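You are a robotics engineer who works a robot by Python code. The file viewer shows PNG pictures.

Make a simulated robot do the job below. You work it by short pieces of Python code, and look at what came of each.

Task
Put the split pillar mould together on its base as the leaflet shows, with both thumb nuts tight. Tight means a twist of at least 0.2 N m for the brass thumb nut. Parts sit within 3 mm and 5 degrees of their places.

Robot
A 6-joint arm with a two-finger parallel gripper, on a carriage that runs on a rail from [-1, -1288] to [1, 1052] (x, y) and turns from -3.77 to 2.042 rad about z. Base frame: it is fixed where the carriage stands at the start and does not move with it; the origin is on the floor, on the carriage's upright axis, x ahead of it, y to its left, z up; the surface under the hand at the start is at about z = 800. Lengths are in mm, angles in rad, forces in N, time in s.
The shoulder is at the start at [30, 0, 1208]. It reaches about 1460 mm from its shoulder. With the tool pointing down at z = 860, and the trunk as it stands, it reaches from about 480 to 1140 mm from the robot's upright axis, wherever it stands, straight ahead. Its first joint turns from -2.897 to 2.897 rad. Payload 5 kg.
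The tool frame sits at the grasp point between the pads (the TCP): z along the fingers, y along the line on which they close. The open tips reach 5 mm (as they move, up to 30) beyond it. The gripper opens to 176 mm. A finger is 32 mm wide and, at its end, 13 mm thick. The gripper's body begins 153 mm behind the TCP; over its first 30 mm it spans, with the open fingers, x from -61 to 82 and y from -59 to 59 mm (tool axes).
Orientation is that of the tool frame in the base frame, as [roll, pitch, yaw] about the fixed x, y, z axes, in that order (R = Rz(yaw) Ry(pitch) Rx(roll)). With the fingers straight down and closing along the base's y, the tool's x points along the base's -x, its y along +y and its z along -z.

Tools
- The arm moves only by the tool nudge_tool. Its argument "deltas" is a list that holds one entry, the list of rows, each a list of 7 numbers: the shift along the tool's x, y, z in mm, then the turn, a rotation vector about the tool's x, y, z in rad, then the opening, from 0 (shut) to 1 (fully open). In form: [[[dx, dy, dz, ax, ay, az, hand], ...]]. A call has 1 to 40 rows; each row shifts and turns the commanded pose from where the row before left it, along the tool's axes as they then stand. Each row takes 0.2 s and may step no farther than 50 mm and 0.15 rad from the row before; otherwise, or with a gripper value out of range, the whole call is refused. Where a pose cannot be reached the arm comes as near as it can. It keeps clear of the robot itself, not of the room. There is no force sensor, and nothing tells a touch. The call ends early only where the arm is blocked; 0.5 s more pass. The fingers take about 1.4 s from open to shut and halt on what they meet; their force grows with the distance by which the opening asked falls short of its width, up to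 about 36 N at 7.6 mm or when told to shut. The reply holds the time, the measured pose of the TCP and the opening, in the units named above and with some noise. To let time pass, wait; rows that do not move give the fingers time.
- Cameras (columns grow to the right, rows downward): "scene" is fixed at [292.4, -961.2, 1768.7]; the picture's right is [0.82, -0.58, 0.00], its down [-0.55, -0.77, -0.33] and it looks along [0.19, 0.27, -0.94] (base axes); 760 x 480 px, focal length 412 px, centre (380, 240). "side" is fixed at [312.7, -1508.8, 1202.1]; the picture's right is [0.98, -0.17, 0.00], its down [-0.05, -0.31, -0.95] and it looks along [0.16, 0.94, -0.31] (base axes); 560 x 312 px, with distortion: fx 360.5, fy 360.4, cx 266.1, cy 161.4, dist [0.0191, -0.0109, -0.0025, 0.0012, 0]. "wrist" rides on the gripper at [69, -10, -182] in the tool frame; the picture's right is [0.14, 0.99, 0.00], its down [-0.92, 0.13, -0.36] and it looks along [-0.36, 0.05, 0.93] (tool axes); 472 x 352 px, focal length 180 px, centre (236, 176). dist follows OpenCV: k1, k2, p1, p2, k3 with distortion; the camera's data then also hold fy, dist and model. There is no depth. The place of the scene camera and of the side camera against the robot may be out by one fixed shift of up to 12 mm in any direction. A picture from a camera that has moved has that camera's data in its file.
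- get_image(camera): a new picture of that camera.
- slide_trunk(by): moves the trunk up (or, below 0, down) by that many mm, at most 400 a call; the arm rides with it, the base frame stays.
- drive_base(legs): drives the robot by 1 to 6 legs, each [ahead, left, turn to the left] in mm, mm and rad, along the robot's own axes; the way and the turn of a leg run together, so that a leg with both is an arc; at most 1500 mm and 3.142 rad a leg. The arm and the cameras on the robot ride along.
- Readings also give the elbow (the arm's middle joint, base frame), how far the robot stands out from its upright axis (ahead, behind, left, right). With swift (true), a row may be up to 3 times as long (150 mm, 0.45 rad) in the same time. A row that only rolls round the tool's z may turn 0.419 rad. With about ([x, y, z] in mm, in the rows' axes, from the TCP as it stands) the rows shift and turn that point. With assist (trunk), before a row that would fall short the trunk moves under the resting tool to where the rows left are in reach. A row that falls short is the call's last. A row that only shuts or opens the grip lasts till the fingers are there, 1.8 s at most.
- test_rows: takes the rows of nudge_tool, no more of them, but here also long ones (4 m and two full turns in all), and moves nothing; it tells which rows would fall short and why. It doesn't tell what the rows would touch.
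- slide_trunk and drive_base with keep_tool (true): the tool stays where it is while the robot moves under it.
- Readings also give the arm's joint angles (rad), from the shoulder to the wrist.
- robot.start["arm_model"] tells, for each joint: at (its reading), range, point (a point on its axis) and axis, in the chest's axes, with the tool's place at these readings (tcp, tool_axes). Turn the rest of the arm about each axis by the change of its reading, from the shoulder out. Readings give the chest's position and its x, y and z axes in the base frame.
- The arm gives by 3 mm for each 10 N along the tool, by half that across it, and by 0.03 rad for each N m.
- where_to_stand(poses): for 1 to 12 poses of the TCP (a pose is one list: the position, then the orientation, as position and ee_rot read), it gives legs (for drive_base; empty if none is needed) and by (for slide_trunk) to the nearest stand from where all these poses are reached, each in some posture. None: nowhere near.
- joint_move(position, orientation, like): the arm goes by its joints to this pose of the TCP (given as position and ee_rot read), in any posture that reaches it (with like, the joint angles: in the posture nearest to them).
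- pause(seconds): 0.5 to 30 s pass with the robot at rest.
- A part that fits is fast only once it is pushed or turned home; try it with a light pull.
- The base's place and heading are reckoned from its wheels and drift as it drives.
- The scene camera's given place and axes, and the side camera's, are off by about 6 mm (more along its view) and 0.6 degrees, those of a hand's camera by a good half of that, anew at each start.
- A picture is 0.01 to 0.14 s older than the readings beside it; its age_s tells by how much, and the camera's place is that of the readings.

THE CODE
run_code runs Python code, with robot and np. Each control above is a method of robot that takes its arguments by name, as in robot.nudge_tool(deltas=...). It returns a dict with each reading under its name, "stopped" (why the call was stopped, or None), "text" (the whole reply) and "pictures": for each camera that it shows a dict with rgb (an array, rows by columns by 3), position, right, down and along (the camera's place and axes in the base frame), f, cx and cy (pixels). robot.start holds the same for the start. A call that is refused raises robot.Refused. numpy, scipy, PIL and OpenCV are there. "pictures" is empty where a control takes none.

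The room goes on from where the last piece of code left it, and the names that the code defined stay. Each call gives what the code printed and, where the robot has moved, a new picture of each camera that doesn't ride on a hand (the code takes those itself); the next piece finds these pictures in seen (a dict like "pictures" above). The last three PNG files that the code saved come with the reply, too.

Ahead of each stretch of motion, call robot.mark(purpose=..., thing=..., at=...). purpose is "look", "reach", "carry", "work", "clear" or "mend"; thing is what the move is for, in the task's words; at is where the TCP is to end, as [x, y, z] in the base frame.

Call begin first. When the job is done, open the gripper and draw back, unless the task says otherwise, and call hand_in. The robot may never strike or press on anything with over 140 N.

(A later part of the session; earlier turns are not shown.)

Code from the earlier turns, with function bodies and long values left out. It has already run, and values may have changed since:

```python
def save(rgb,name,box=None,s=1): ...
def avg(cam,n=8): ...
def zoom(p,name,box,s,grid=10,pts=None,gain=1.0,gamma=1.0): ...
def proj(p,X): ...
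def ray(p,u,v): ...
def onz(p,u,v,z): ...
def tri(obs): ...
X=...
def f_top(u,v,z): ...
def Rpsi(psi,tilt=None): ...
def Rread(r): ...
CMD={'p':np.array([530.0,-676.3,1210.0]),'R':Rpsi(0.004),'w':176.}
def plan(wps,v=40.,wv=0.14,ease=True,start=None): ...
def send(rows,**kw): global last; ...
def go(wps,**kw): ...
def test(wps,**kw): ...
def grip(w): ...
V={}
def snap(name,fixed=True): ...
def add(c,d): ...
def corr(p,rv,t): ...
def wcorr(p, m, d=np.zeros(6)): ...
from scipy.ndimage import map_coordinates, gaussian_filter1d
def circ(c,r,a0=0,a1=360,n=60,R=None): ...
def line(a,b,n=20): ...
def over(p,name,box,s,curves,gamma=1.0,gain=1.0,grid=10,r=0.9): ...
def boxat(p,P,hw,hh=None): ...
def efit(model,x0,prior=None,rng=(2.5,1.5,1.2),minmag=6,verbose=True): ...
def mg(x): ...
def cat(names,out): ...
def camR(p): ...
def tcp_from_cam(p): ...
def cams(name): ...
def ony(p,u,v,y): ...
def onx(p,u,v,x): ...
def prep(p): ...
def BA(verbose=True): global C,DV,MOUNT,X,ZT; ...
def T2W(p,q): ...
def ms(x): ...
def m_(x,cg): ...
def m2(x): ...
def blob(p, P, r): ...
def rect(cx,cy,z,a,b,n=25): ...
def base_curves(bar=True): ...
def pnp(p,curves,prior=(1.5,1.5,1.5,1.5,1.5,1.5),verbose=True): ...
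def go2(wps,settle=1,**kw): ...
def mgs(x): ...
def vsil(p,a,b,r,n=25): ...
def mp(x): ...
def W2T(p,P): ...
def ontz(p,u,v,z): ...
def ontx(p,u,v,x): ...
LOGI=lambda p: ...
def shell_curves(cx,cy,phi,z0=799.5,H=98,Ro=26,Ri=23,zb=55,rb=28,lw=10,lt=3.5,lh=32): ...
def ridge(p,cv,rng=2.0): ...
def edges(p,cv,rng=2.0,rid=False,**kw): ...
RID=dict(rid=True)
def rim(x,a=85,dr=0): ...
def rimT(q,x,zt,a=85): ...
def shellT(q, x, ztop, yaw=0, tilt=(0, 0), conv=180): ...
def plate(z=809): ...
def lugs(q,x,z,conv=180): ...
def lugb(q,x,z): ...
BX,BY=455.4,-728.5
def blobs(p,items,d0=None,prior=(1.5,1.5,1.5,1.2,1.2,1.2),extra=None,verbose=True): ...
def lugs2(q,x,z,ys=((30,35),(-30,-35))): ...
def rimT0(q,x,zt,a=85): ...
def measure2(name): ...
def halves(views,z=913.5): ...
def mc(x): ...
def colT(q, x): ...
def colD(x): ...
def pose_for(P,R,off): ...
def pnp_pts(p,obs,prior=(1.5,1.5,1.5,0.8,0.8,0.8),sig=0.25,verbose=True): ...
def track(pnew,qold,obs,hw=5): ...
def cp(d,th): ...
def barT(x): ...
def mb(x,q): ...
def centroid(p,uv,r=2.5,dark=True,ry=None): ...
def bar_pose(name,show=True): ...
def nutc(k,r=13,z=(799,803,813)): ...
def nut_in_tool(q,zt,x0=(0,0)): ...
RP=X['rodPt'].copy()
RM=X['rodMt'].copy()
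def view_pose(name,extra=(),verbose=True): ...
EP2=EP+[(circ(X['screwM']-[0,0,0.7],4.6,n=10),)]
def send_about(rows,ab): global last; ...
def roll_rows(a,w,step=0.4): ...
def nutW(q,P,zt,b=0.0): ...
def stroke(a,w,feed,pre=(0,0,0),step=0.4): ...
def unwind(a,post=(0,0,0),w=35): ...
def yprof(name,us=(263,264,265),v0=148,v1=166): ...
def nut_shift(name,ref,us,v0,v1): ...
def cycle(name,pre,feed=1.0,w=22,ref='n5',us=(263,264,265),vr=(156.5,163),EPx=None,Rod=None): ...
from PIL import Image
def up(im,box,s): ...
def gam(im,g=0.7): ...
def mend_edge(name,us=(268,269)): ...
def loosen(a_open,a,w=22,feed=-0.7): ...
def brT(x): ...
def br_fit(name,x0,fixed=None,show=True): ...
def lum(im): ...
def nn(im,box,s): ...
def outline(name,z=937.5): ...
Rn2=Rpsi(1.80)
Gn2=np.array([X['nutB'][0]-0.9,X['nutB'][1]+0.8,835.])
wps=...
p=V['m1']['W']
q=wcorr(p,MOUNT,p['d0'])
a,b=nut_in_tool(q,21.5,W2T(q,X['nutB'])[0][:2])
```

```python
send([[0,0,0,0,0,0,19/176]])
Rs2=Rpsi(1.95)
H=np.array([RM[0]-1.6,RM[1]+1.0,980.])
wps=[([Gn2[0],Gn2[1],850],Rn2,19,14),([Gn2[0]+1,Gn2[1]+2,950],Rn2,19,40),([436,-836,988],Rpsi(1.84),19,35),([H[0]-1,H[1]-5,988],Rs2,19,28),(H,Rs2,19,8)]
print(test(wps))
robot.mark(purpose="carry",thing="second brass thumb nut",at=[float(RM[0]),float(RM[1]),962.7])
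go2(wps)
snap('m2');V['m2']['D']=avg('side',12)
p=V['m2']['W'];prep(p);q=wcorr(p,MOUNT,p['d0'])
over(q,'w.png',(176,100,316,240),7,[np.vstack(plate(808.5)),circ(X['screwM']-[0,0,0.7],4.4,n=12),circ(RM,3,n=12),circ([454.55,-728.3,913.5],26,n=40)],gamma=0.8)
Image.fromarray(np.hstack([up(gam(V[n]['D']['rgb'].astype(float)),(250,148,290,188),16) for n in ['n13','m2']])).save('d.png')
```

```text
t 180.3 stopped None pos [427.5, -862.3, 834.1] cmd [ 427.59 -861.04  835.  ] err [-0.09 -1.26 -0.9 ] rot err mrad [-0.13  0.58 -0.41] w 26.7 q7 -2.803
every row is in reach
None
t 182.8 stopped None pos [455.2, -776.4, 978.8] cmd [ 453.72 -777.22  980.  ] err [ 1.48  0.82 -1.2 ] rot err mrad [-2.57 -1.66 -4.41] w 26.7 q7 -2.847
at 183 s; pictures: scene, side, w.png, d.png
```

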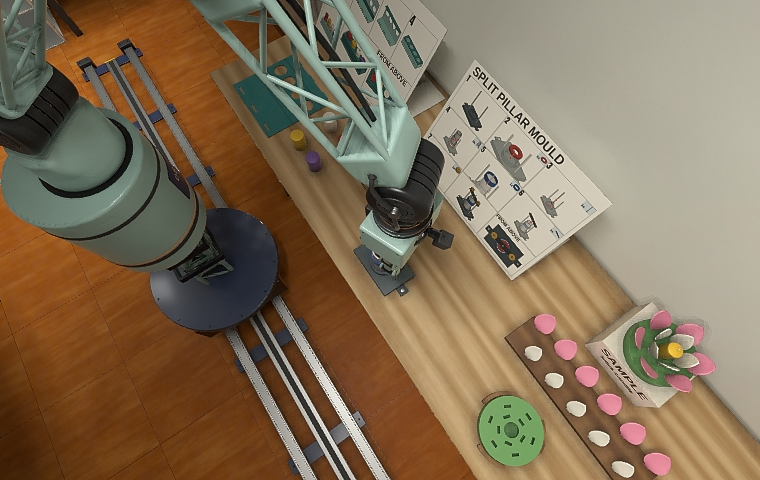

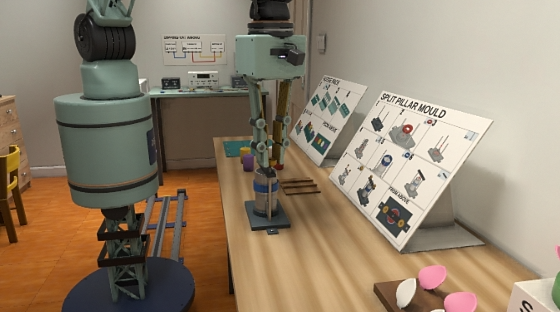

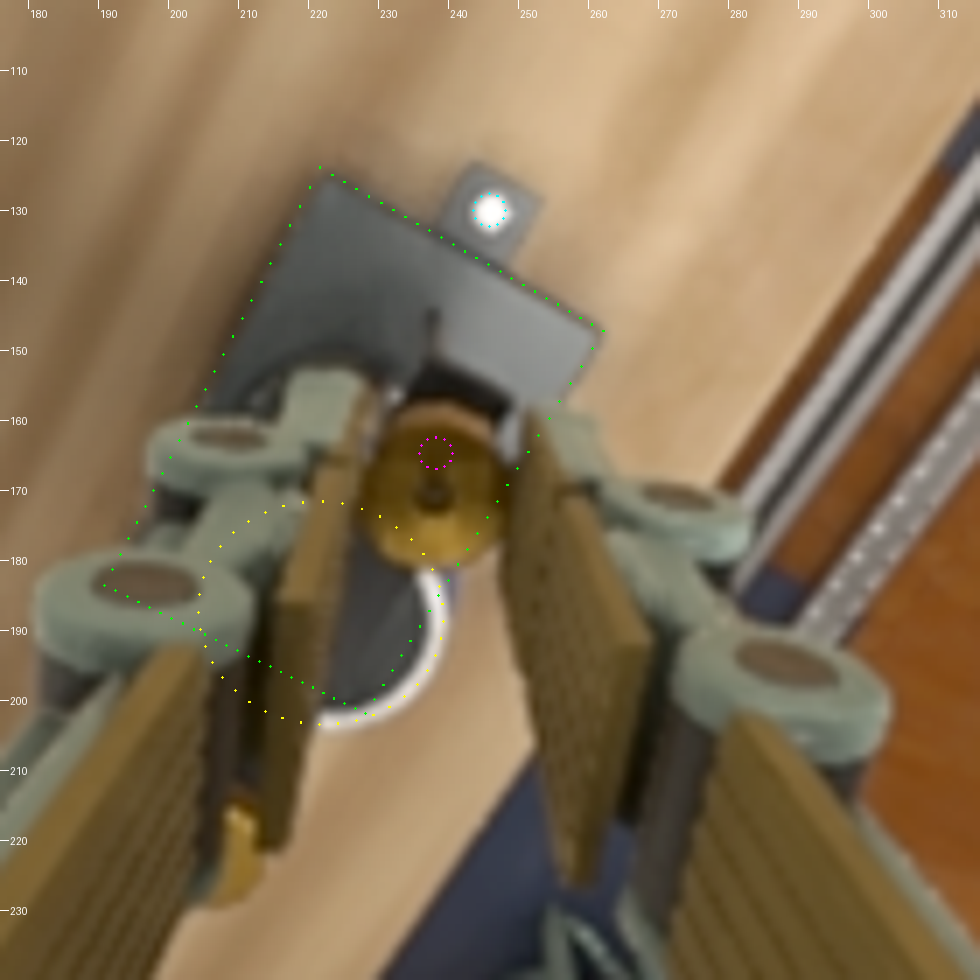

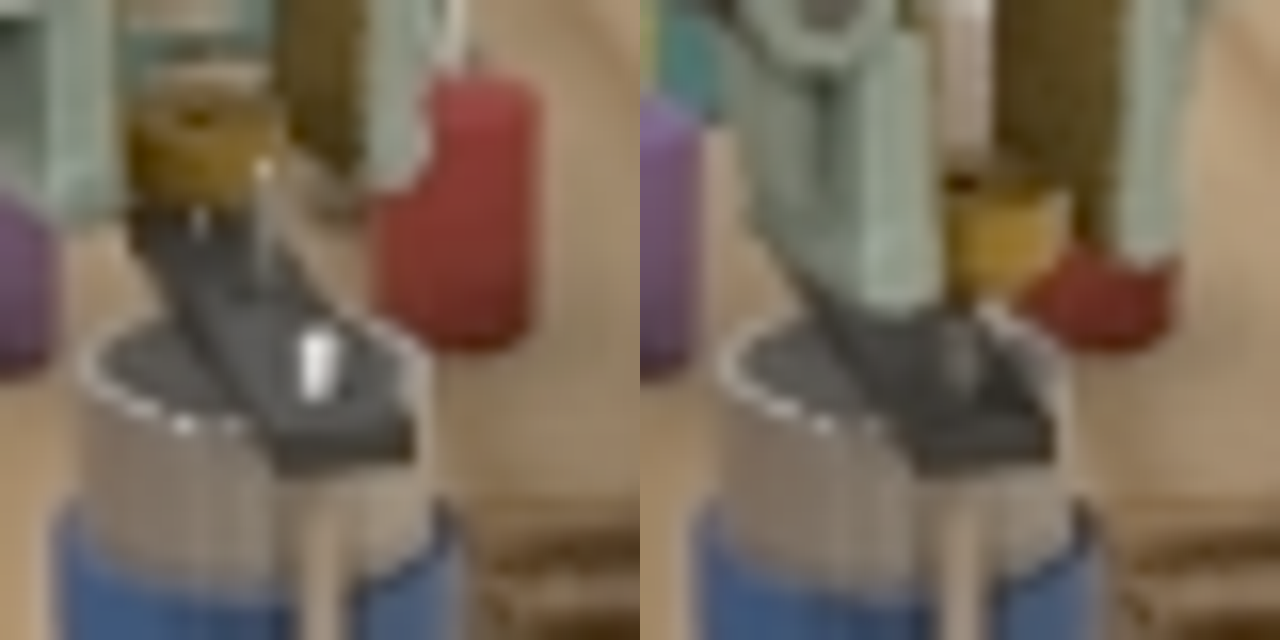

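```python
EM=[(circ(X['screwM']-[0,0,0.7],4.4,n=14),),
    (line([BX+44.7,BY-66,808.5],[BX+44.7,BY-15,808.5],10),),
    (line([BX-44.7,BY-66,808.5],[BX-44.7,BY-50,808.5],5),),
    (line([BX+42,BY-69.5,808.5],[BX+15,BY-69.5,808.5],6),),(line([BX-42,BY-69.5,808.5],[BX-15,BY-69.5,808.5],6),),
    (circ([454.55,-728.3,913.5],25.5,115,200,14),RID)]
# calibrate the rim's ridge radius from a view with many landmarks
q9=view_pose('n9',EP2,verbose=False)
xr=efit(lambda x:[(q9,circ([x[0],x[1],913.5],x[2],-55,55,20),RID),(q9,circ([x[0],x[1],913.5],x[2],125,235,20),RID)],[454.55,-728.3,25.5],prior=[2,2,2])
EM[-1]=(circ([xr[0],xr[1],913.5],xr[2],120,200,14),RID)
q=view_pose('m2',EM)
a,b=nut_in_tool(q,21.,(0,0))
print('rod in tool',W2T(q,RM),'nut world',T2W(q,[a[0],a[1],35]),T2W(q,[b[0],b[1],35]),'rod',RM)
over(q,'w.png',(216,140,260,190),18,[T2W(q,circ([a[0],a[1],21.5],13.1)),T2W(q,circ([a[0],a[1],21],a[2],n=16)),line(RM-[0,0,128],RM-[0,0,20],20),T2W(q,circ([a[0],a[1],35],13.1,-60,60,20))],gamma=0.7)
c=cams('m2');print(np.round(c['D']['rgb'][156:174,266:279].astype(float)@[0.3,0.59,0.11]).astype(int))
over(c['D'],'d.png',(256,150,286,182),26,[T2W(q,circ([a[0],a[1],21.5],13.1)),T2W(q,circ([a[0],a[1],35],13.1,n=40)),circ(RM,3,n=12)],gamma=0.6)
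```

```text
fit [ 454.63 -727.84   24.4 ] [(20, 0.01, 0.1), (20, -0.0, 0.09)]
fit [ 0.71  0.41 -0.86  1.46  0.3  -0.33] [(14, 0.14, 0.19), (9, -0.13, 0.39), (5, -0.45, 0.1), (6, -0.33, 0.56), (6, -0.28, 0.7), (14, -0.02, 0.07)]
tcp [ 456.13 -777.12  979.04] cmd [ 453.72 -777.22  980.  ] rot [-3.25 -2.4  -3.49]
fit [-0.19 -0.15  3.36] [(24, -0.0, 0.09)]
fit [ 0.35 -0.21 13.21] [(24, -0.06, 0.28), (23, 0.09, 0.3)]
rod in tool [[ 0.57  1.19 41.4 ]] nut world [[ 456.28 -777.01  944.04]] [[ 456.53 -777.49  944.04]] rod [ 455.32 -778.22  937.64]
[[118 114  90  99 102  90  26  24  29  33  32  39  41]
 [118 113  84  74  74  70  38  31  26  31  35  38  39]
 [117 115  82  54  57  55  44  39  34  33  35  35  41]
 [117 116  73  23  18  41  42  40  32  34  40  32  35]
 [116 115  80  52  54  53  50  47  48  71  81  31  38]
 [118 118  83  49  58  69  74  78  85  96  80  24  36]
 [122 121  93  46  61  80  83  87  89  94  79  24  37]
 [119 120 104  47  61  80  82  86  89  95  71  42  35]
 [118 118 102  50  63  81  83  88  91  87  47  43  41]
 [118 121 103  43  45  63  73  77  63  44  41  42  41]
 [123 112  82  31  33  69  78  59  39  36  41  38  37]
 [ 81  53  41  32  36  98 109  55  40  35  39  35  34]
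 [ 39  35  41  56  54  54 102 103  75  43  35  32  32]
 [ 38  36  39  52  57  37  57  61  78  86  47  30  28]
 [ 37  34  38  57  64  39  27  44  63  79  83  63  64]
 [ 33  31  35  51  59  36  24  31  57  80  99  77  81]
 [ 31  29  32  37  43  23  22  24  44  89 115  81  84]
 [ 31  31  31  32  31  25  24  22  23  70 118  87  88]]
at 183 s; pictures: w.png, d.png
```

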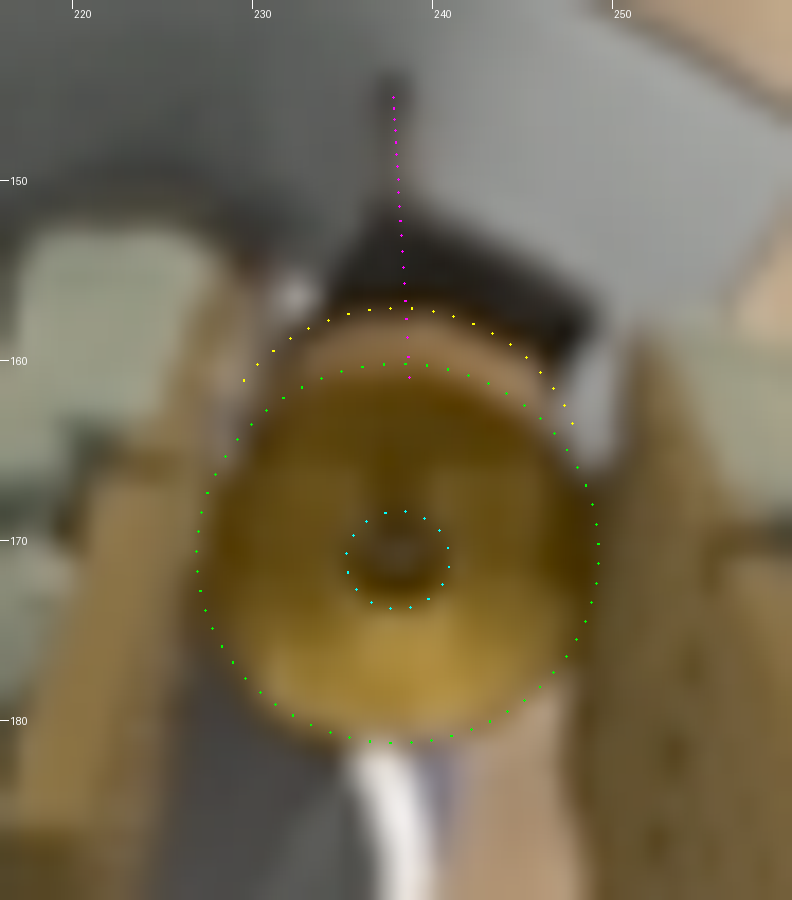

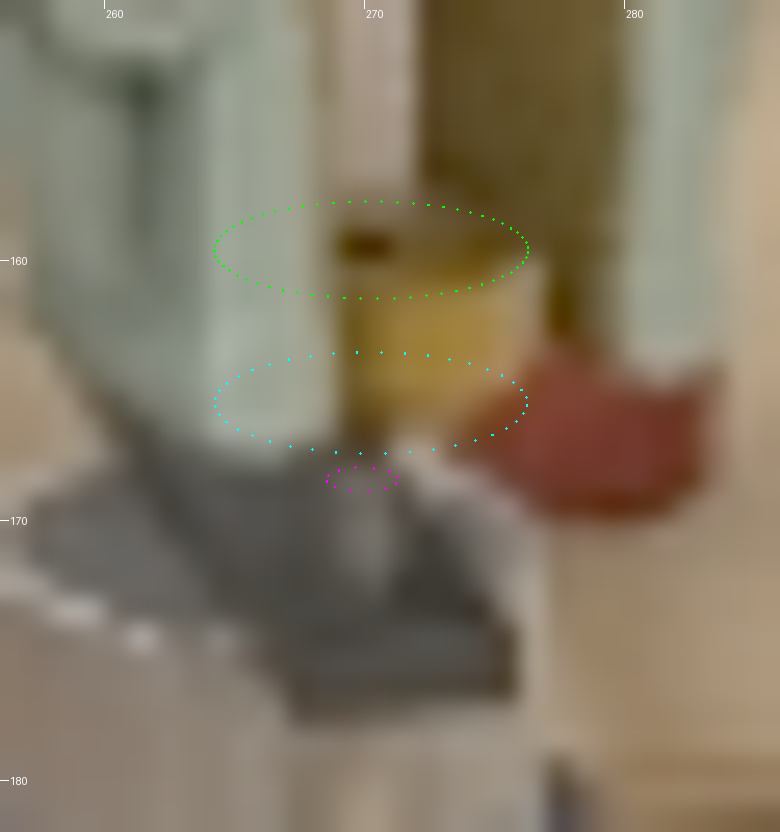

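```python
go2([([452.9,-778.3,977],Rs2,19,3),([452.9,-778.3,974.5],Rs2,19,3)])
snap('m3');V['m3']['D']=avg('side',12)
q=view_pose('m3',EM)
a3,b3=nut_in_tool(q,21.,(0,0))
print('rod in tool',W2T(q,RM),'nut world',T2W(q,[a3[0],a3[1],35]),T2W(q,[b3[0],b3[1],35]),'rod',RM)
over(q,'w.png',(216,140,260,190),18,[T2W(q,circ([a3[0],a3[1],21.5],13.1)),T2W(q,circ([a3[0],a3[1],21],a3[2],n=16)),line(RM-[0,0,128],RM-[0,0,20],20),T2W(q,circ([a3[0],a3[1],35],13.1,-60,60,20))],gamma=0.7)
c=cams('m3');print(np.round(c['D']['rgb'][158:176,266:279].astype(float)@[0.3,0.59,0.11]).astype(int))
over(c['D'],'d.png',(256,150,286,182),26,[T2W(q,circ([a3[0],a3[1],21.5],13.1)),T2W(q,circ([a3[0],a3[1],35],13.1,n=40)),circ(RM,3,n=12)],gamma=0.6)
```

```text
t 183.7 stopped None pos [452.6, -776.6, 974.5] cmd [ 452.9 -778.3  974.5] err [-0.3  1.7  0. ] rot err mrad [-2.57 -1.66 -4.41] w 26.7 q7 -2.85
fit [ 0.04  0.09 -1.03  0.7   0.18  0.04] [(14, 0.12, 0.14), (9, -0.11, 0.47), (5, -0.36, 0.08), (5, -0.78, 0.12), (6, -0.25, 0.69), (14, 0.01, 0.08)]
tcp [ 454.2  -778.32  973.91] cmd [ 452.9 -778.3  974.5] rot [-2.65 -1.86 -3.38]
fit [-0.29  0.03  3.41] [(23, 0.0, 0.14)]
fit [ 0.28 -0.11 13.08] [(24, -0.04, 0.33), (24, 0.04, 0.3)]
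rod in tool [[ 0.21 -1.05 36.27]] nut world [[ 454.12 -778.15  938.91]] [[ 454.46 -778.63  938.91]] rod [ 455.32 -778.22  937.64]
[[116  90 107 111 107  33  27  34  37  38  37  44  47]
 [116  91 107 113 108  35  28  29  31  38  38  43  45]
 [117  90  71  63  64  41  34  29  30  34  38  41  51]
 [117  88  42  27  35  39  37  31  31  34  36  40  53]
 [117  88  47  38  39  39  35  32  44  33  34  38  56]
 [117  85  52  50  53  51  62  72  87  43  21  35  55]
 [116  85  43  59  82  84  88  85  87  76  26  35  57]
 [118  96  47  58  81  82  86  85  86  77  30  37  56]
 [116 107  50  58  80  83  87  86  84  63  38  37  52]
 [115 109  53  60  83  85  87  80  56  35  36  31  34]
 [118 117  48  35  43  58  89  98  68  39  35  30  30]
 [101  83  38  32  40  39  41  62  77  83  45  29  27]
 [ 31  24  29  45  46  29  23  44  61  78  79  68  69]
 [ 23  23  30  44  43  27  20  28  55  76  95  84  88]
 [ 24  23  27  35  32  17  20  21  39  86 115  88  88]
 [ 24  22  24  28  29  24  22  19  19  69 119  90  90]
 [ 32  26  24  26  28  31  33  34  32  33 111  96  90]
 [ 36  31  33  32  31  32  34  35  32  33 111 102  93]]
at 184 s; pictures: scene, side, w.png, d.png
```

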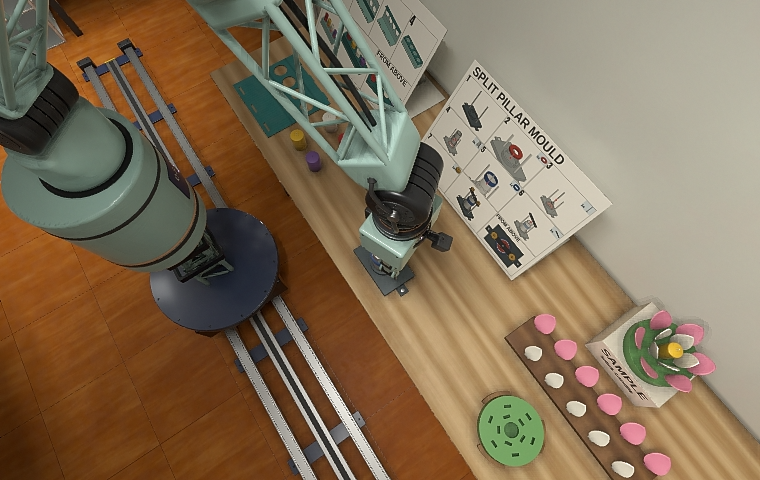

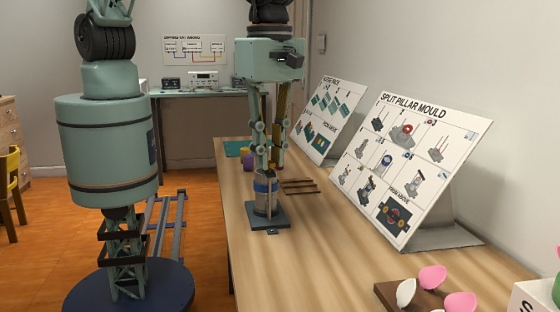

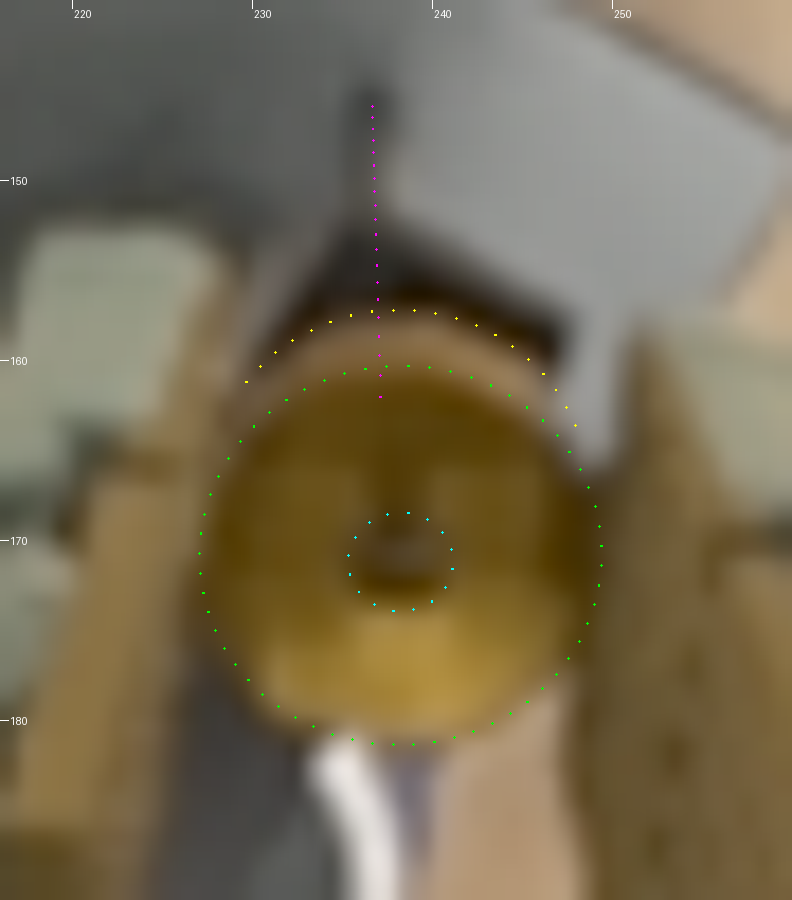

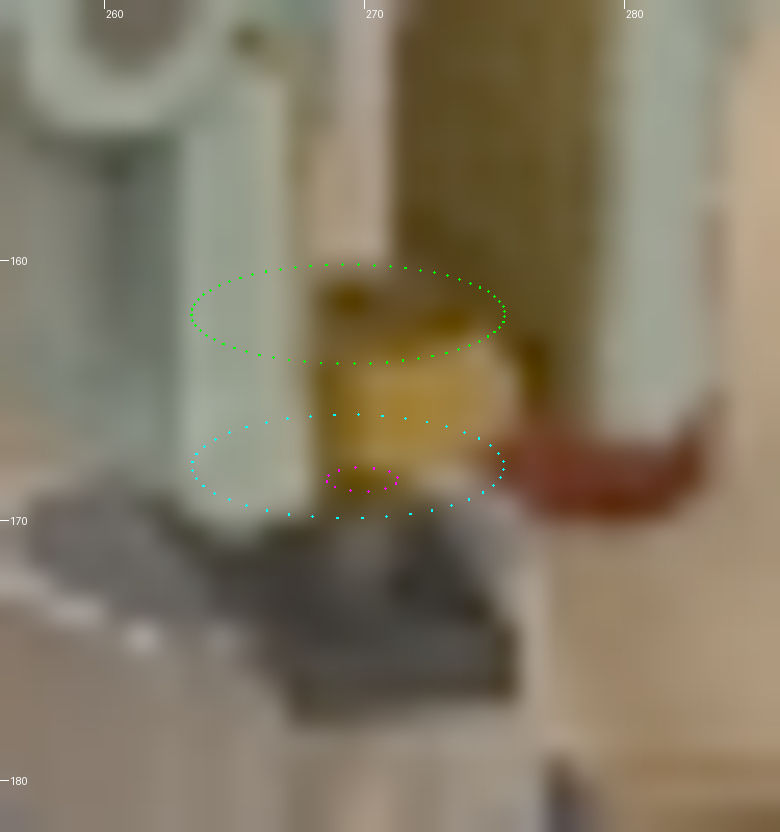

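```python
go2([([453.5,-778.3,973.5],Rs2,19,2),([453.5,-778.3,968.5],Rs2,19,2)])
snap('m4');V['m4']['D']=avg('side',12)
q=view_pose('m4',EM)
a3,b3=nut_in_tool(q,21.,(0,0))
print('rod in tool',W2T(q,RM),'nut world',T2W(q,[a3[0],a3[1],35]),T2W(q,[b3[0],b3[1],35]),'rod',RM)
over(q,'w.png',(216,140,260,190),18,[T2W(q,circ([a3[0],a3[1],21.5],13.1)),T2W(q,circ([a3[0],a3[1],21],a3[2],n=16)),line(RM-[0,0,128],RM-[0,0,20],20),T2W(q,circ([a3[0],a3[1],35],13.1,-60,60,20))],gamma=0.7)
c=cams('m4')
over(c['D'],'d.png',(256,150,286,182),26,[T2W(q,circ([a3[0],a3[1],21.5],13.1)),T2W(q,circ([a3[0],a3[1],35],13.1,n=40)),circ(RM,3,n=12)],gamma=0.6)
```

```text
t 184.9 stopped None pos [453.4, -777.6, 969.0] cmd [ 453.5 -778.3  968.5] err [-0.1  0.7  0.5] rot err mrad [-2.57 -1.66 -4.41] w 26.7 q7 -2.85
fit [ 0.59 -0.07 -1.52  0.36  0.66 -0.79] [(14, 0.12, 0.13), (9, 0.02, 0.39), (5, -0.4, 0.06), (6, -0.68, 0.05), (5, -0.29, 0.71), (14, -0.02, 0.1)]
tcp [ 454.58 -778.26  966.83] cmd [ 453.5 -778.3  968.5] rot [-3.08 -2.04 -2.53]
fit [ 1.91 -1.02  1.72] [(24, -0.01, 0.14)]
fit [ 0.3  -0.25 13.3 ] [(24, -0.06, 0.35), (20, 0.08, 0.28)]
rod in tool [[ 0.13 -0.69 29.19]] nut world [[ 456.3  -779.78  931.84]] [[ 454.99 -778.56  931.83]] rod [ 455.32 -778.22  937.64]
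at 185 s; pictures: scene, side, w.png, d.png
```

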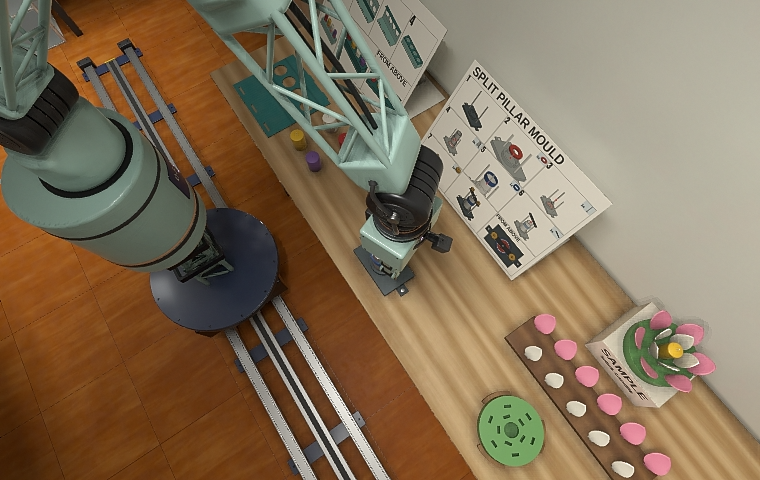

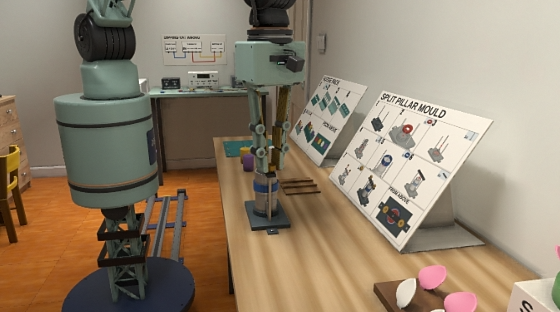

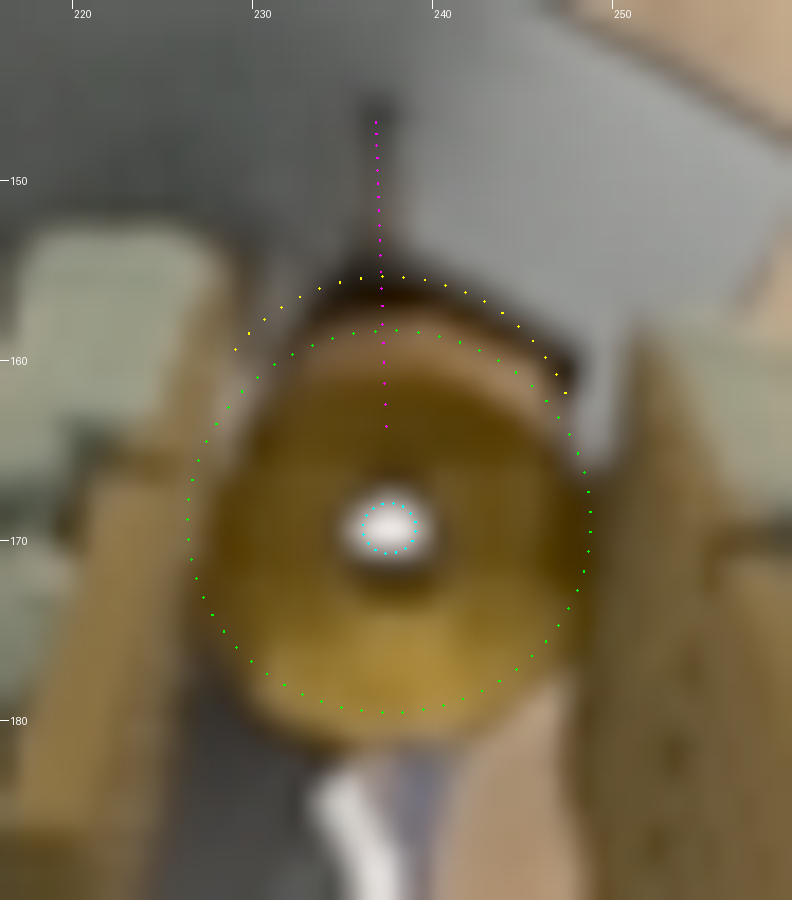

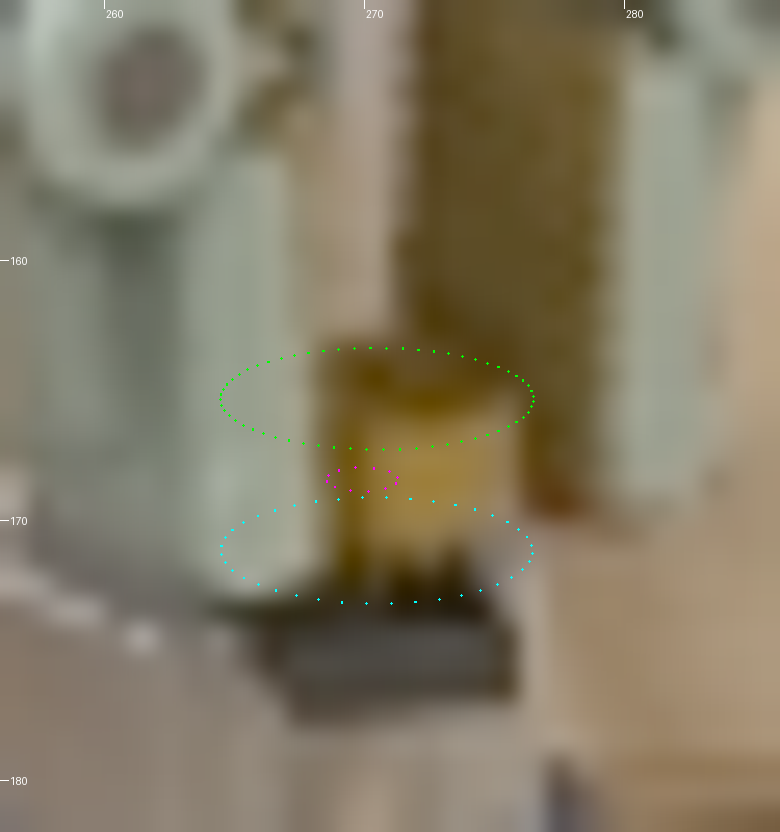

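```python
go2([([453.7,-778.2,961.5],Rs2,19,2)],settle=2)
snap('m5');V['m5']['D']=avg('side',16)
q=view_pose('m5',EM)
print('rod in tool',W2T(q,RM),'edge',mend_edge('m5'))
Image.fromarray(np.hstack([up(gam(V[n]['W']['rgb'].astype(float),0.7),(216,140,260,190),16) for n in ['m4','m5']])).save('w.png')
Image.fromarray(np.hstack([up(gam(V[n]['D']['rgb'].astype(float),0.6),(256,156,286,186),24) for n in ['m4','m5']])).save('d.png')
print(np.round(V['m5']['D']['rgb'][164:184,266:279].astype(float)@[0.3,0.59,0.11]).astype(int))
```

```text
t 186.4 stopped None pos [454.0, -777.6, 962.9] cmd [ 453.7 -778.2  961.5] err [0.3 0.6 1.4] rot err mrad [-2.57 -1.66 -4.41] w 26.7 q7 -2.852
fit [ 0.05 -0.15 -0.6   0.84 -0.28  0.31] [(14, -0.01, 0.12), (9, -0.28, 0.48), (4, -0.48, 0.08), (5, -0.33, 0.59), (6, -0.42, 0.56), (14, -0.0, 0.04)]
tcp [ 455.19 -779.07  962.49] cmd [ 453.7 -778.2  961.5] rot [-2.75 -1.62 -3.64]
rod in tool [[-0.82 -0.42 24.85]] edge 180.32704402515722
[[112 116  82 106 101  65  30  29  28  31  37  37  41]
 [114 117  72  50  50  37  37  33  28  29  34  36  37]
 [115 117  61  23  22  33  37  32  27  29  33  34  40]
 [115 118  66  33  34  36  35  32  29  45  31  31  40]
 [114 117  64  41  41  37  48  58  73  81  30  25  37]
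 [118 117  68  44  65  81  83  82  80  81  26  22  38]
 [119 117  73  42  63  79  79  79  78  82  51  38  36]
 [117 118  84  42  63  78  80  81  77  84 100  79  60]
 [115 121  98  45  64  82  83  79  68  83 118  89  88]
 [119 120  82  39  41  58  52  40  87 113 122  90  90]
 [113  86  48  28  30  28  24  12  60 110 117  92  90]
 [ 49  16  15  23  21  10  10   9  29  89 117  99  93]
 [ 26  10  11  12  11  11  11  12  15  62 119 106  96]
 [ 41  29  30  30  32  34  33  33  30  39 115 110 100]
 [ 47  35  36  36  35  35  36  35  34  36 114 114 106]
 [ 56  33  34  33  32  31  33  37  37  46 102  63  86]
 [ 81  49  47  49  54  54  57  72  78  82 103  45  58]
 [ 86  72  72  79  86  85  84  96  98  97 101  44  54]
 [ 89  68  73  86  93  81  73  83  84  87  68  43  67]
 [ 79  63  66  98 106  78  62  75  67  42  46  63  78]]
at 186 s; pictures: scene, side, w.png, d.png
```

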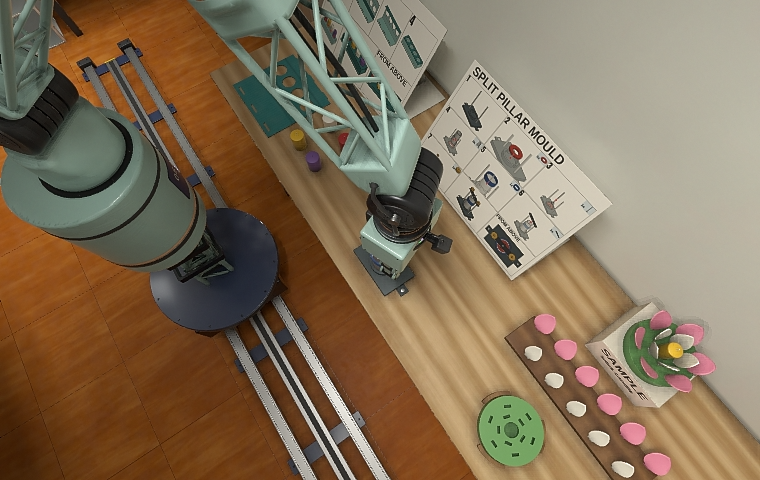

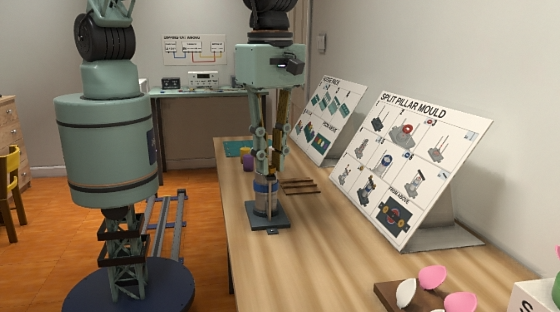

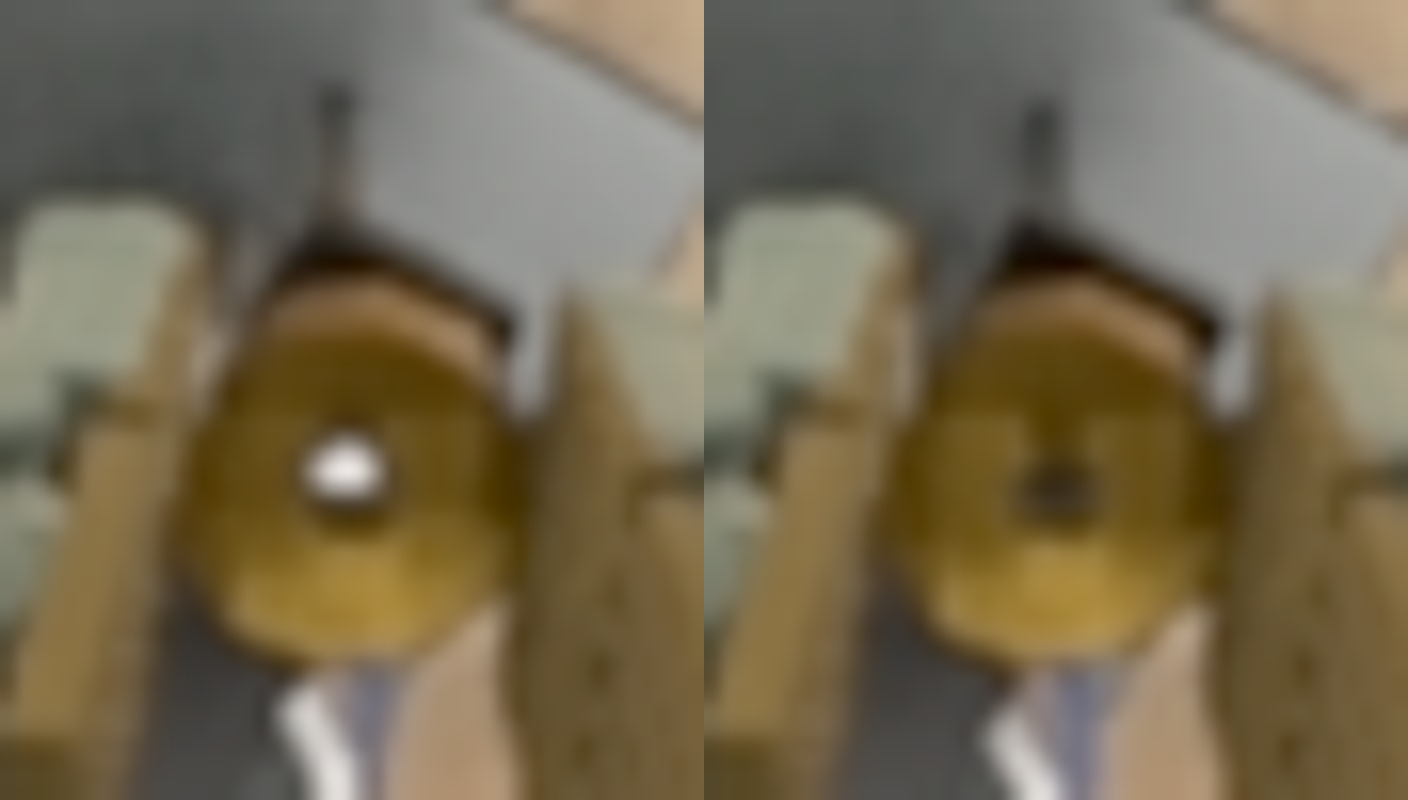

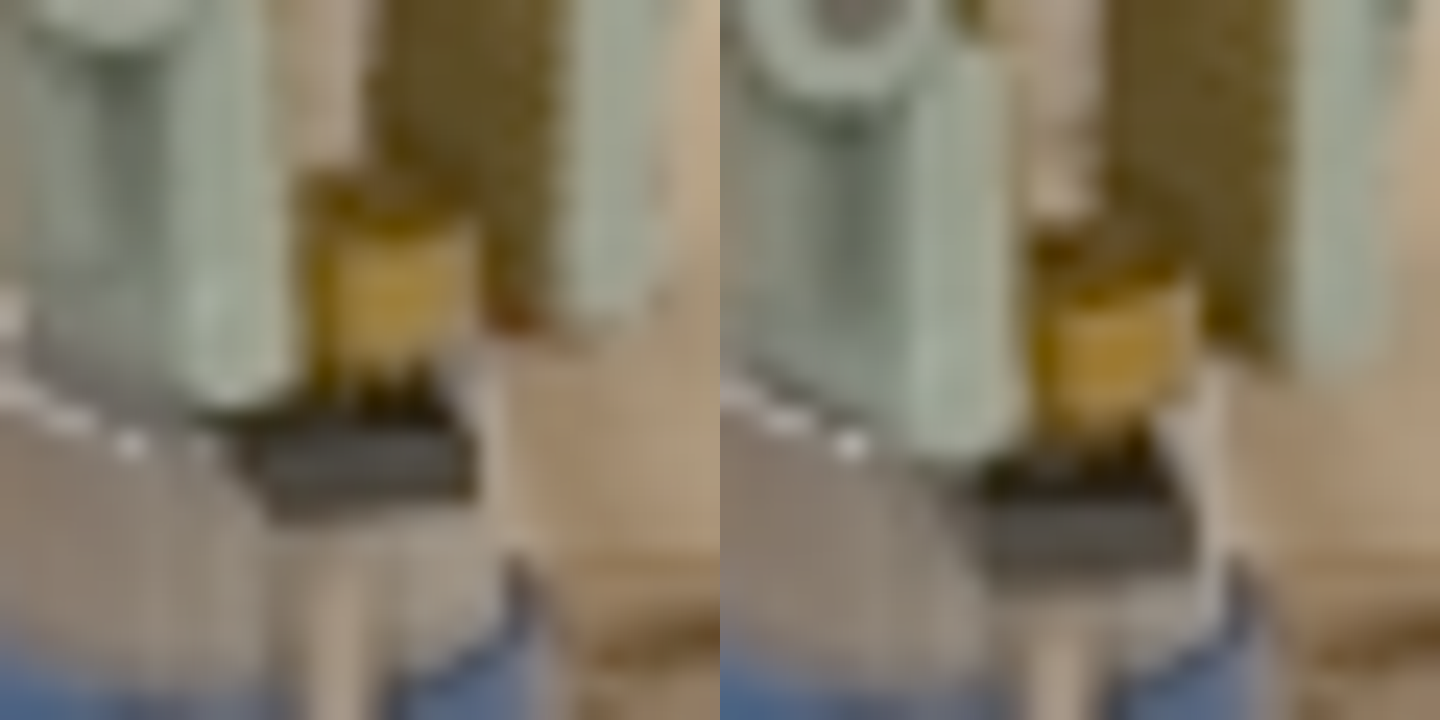

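```python
robot.mark(purpose="work",thing="second brass thumb nut",at=[float(RM[0]),float(RM[1]),958.0])
def band_top(name,us=(271,272,273),r0=166,r1=175):
    g=(V[name]['D']['rgb'].astype(float)@[0.3,0.59,0.11])[r0:r1,list(us)].mean(1)
    k=int(np.argmax(g));hi=np.sort(g)[-3:].mean();lo=g[:k].min() if k else g[0]
    j=int(np.argmin(g[:k])) if k else 0
    fr=np.clip((g[j:k+1]-lo)/(hi-lo),0,1)
    return round(r0+k+1-fr.sum(),2),np.round(g).astype(int)
def measM(name):
    snap(name);V[name]['D']=avg('side',12)
    q=view_pose(name,EM,verbose=False);o=W2T(q,[RM[0],RM[1],938])[0]
    print(name,'rod in tool',o,'tcp',q['tcp'],'band top',band_top(name),'bridge edge',round(mend_edge(name),2));return o
print(band_top('m5'))
send(roll_rows(5.68,19,0.35)+[[0,0,0,0,0,0,19/176]])
unwind(5.68,post=(0,0,0.6))
o=measM('m6')
stroke(5.68,22,0.8,pre=(float(np.clip(o[0]*0.5,-0.5,0.5)),float(np.clip(o[1]*0.5,-0.5,0.5)),0));unwind(5.68)
o=measM('m7')
Image.fromarray(np.hstack([up(gam(V[n]['W']['rgb'].astype(float),0.7),(216,140,260,190),12) for n in ['m5','m6','m7']])).save('w.png')
Image.fromarray(np.hstack([up(gam(V[n]['D']['rgb'].astype(float),0.6),(256,156,286,186),18) for n in ['m5','m6','m7']])).save('d.png')
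```

```text
(np.float64(168.71), array([34, 34, 48, 82, 79, 80, 81, 50, 21]))
t 190.7 stopped None pos [455.2, -777.4, 960.7] cmd [ 453.7 -778.2  961.5] err [ 1.5  0.8 -0.8] rot err mrad [ 2.3   4.48 -9.59] w 26.7 q7 2.838
t 195.5 stopped None pos [454.2, -777.4, 959.6] cmd [ 453.7 -778.2  960.9] err [ 0.5  0.8 -1.3] rot err mrad [-3.56  3.52  2.59] w 34.6 q7 -2.843
m6 rod in tool [ 0.13 -0.03 21.6 ] tcp [ 455.32 -778.04  959.6 ] band top (np.float64(169.11), array([54, 53, 53, 82, 84, 84, 86, 69, 26])) bridge edge 180.36
t 200.9 stopped None pos [455.1, -778.7, 959.1] cmd [ 453.74 -778.25  960.1 ] err [ 1.36 -0.45 -1.  ] rot err mrad [-0.62 -1.99 -2.59] w 25.1 q7 2.827
t 206.0 stopped None pos [454.9, -778.7, 958.6] cmd [ 453.74 -778.25  960.1 ] err [ 1.16 -0.45 -1.5 ] rot err mrad [ 1.27  2.22 -3.41] w 34.3 q7 -2.854
m7 rod in tool [-0.49 -0.42 20.44] tcp [ 455.14 -778.87  958.44] band top (np.float64(169.66), array([58, 51, 53, 69, 85, 84, 86, 92, 31])) bridge edge 180.35
at 206 s; pictures: scene, side, w.png, d.png
```

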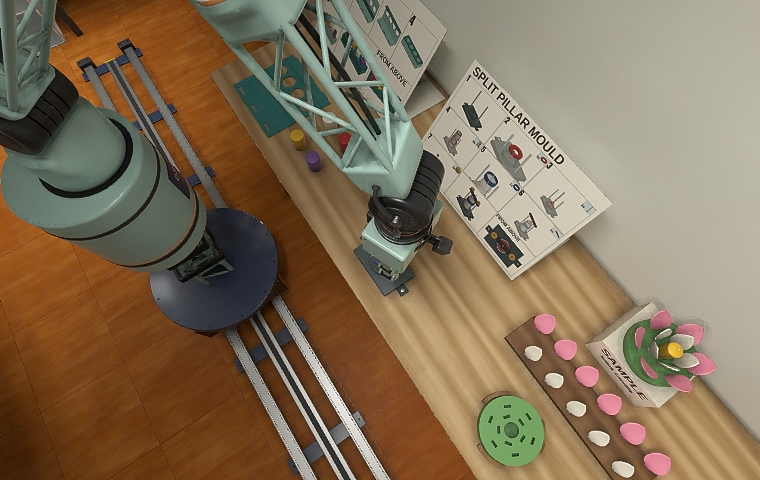

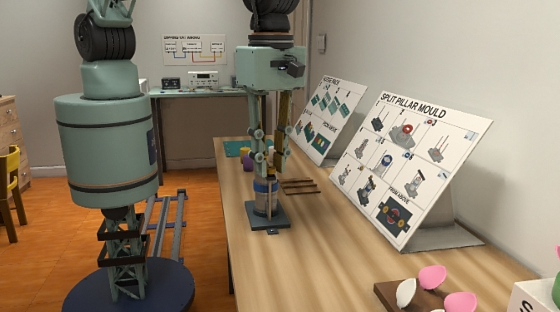

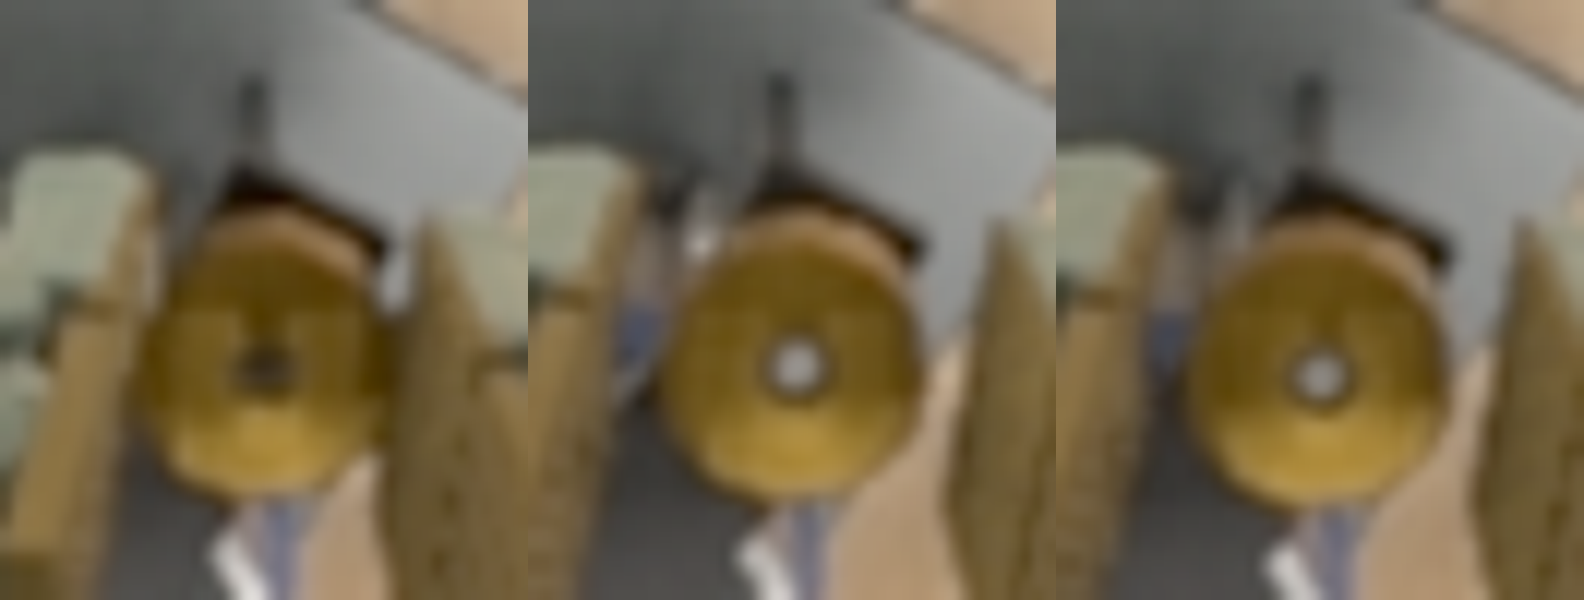

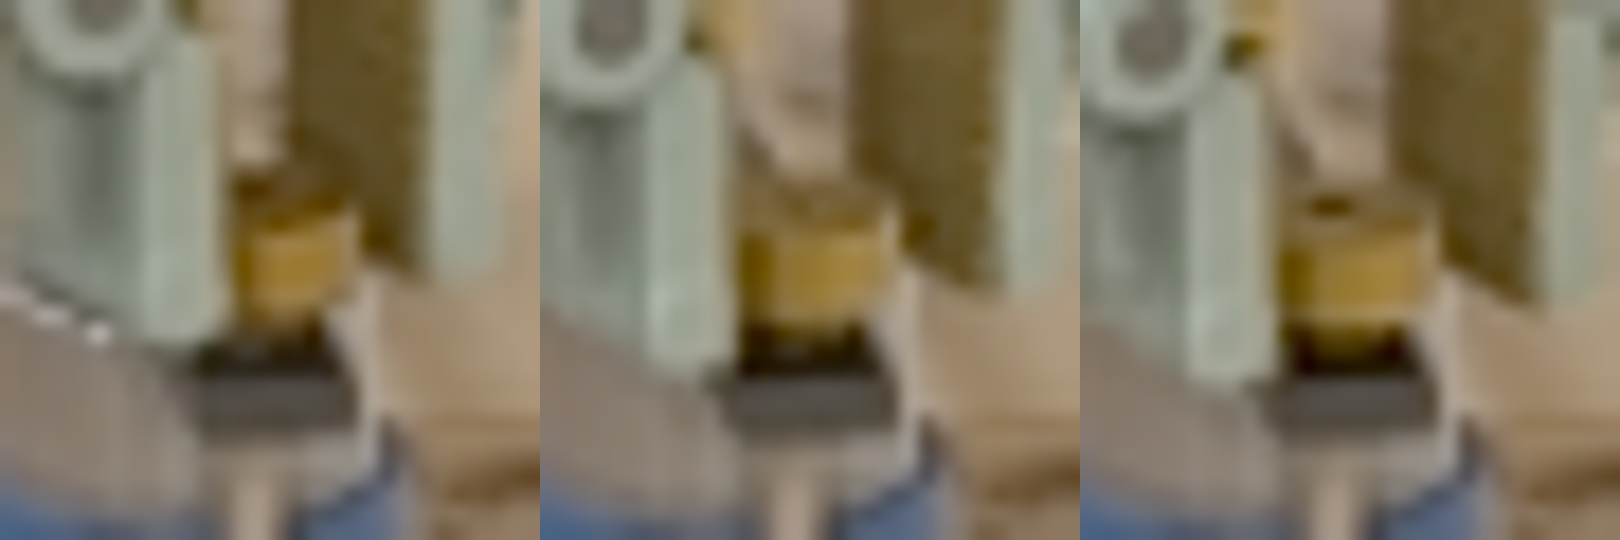

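```python
cl=lambda o:(float(np.clip(o[0]*0.5,-0.5,0.5)),float(np.clip(o[1]*0.5,-0.5,0.5)))
stroke(5.68,22,0.8,pre=(*cl(o),-0.2));unwind(5.68)
o=measM('m8')
stroke(5.68,22,0.8,pre=(*cl(o),-0.4));unwind(5.68)
o=measM('m9')
Image.fromarray(np.hstack([up(gam(V[n]['W']['rgb'].astype(float),0.7),(216,140,260,190),12) for n in ['m7','m8','m9']])).save('w.png')
Image.fromarray(np.hstack([up(gam(V[n]['D']['rgb'].astype(float),0.6),(256,156,286,186),18) for n in ['m7','m8','m9']])).save('d.png')
```

```text
t 211.2 stopped None pos [455.1, -778.1, 957.9] cmd [ 453.84 -777.95  959.5 ] err [ 1.26 -0.15 -1.6 ] rot err mrad [ 2.29  4.48 -4.59] w 25.1 q7 2.834
t 216.1 stopped None pos [455.4, -778.5, 958.2] cmd [ 453.84 -777.95  959.5 ] err [ 1.56 -0.55 -1.3 ] rot err mrad [-2.26  2.97  0.59] w 34.5 q7 -2.847
m8 rod in tool [-0.71 -0.34 20.01] tcp [ 455.32 -778.98  958.01] band top (np.float64(169.94), array([63, 49, 50, 57, 84, 86, 85, 90, 47])) bridge edge 180.35
t 221.3 stopped None pos [455.2, -778.1, 957.9] cmd [ 453.87 -777.55  959.1 ] err [ 1.33 -0.55 -1.2 ] rot err mrad [  0.65   5.59 -10.59] w 25.4 q7 2.841
t 226.1 stopped None pos [455.0, -776.8, 957.8] cmd [ 453.87 -777.55  959.1 ] err [ 1.13  0.75 -1.3 ] rot err mrad [-2.82  1.66  3.59] w 34.5 q7 -2.85
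m9 rod in tool [ 0.99 -0.23 19.85] tcp [ 454.77 -777.33  957.85] band top (np.float64(170.32), array([64, 54, 54, 56, 77, 91, 89, 92, 75])) bridge edge 180.33
at 226 s; pictures: scene, side, w.png, d.png
```

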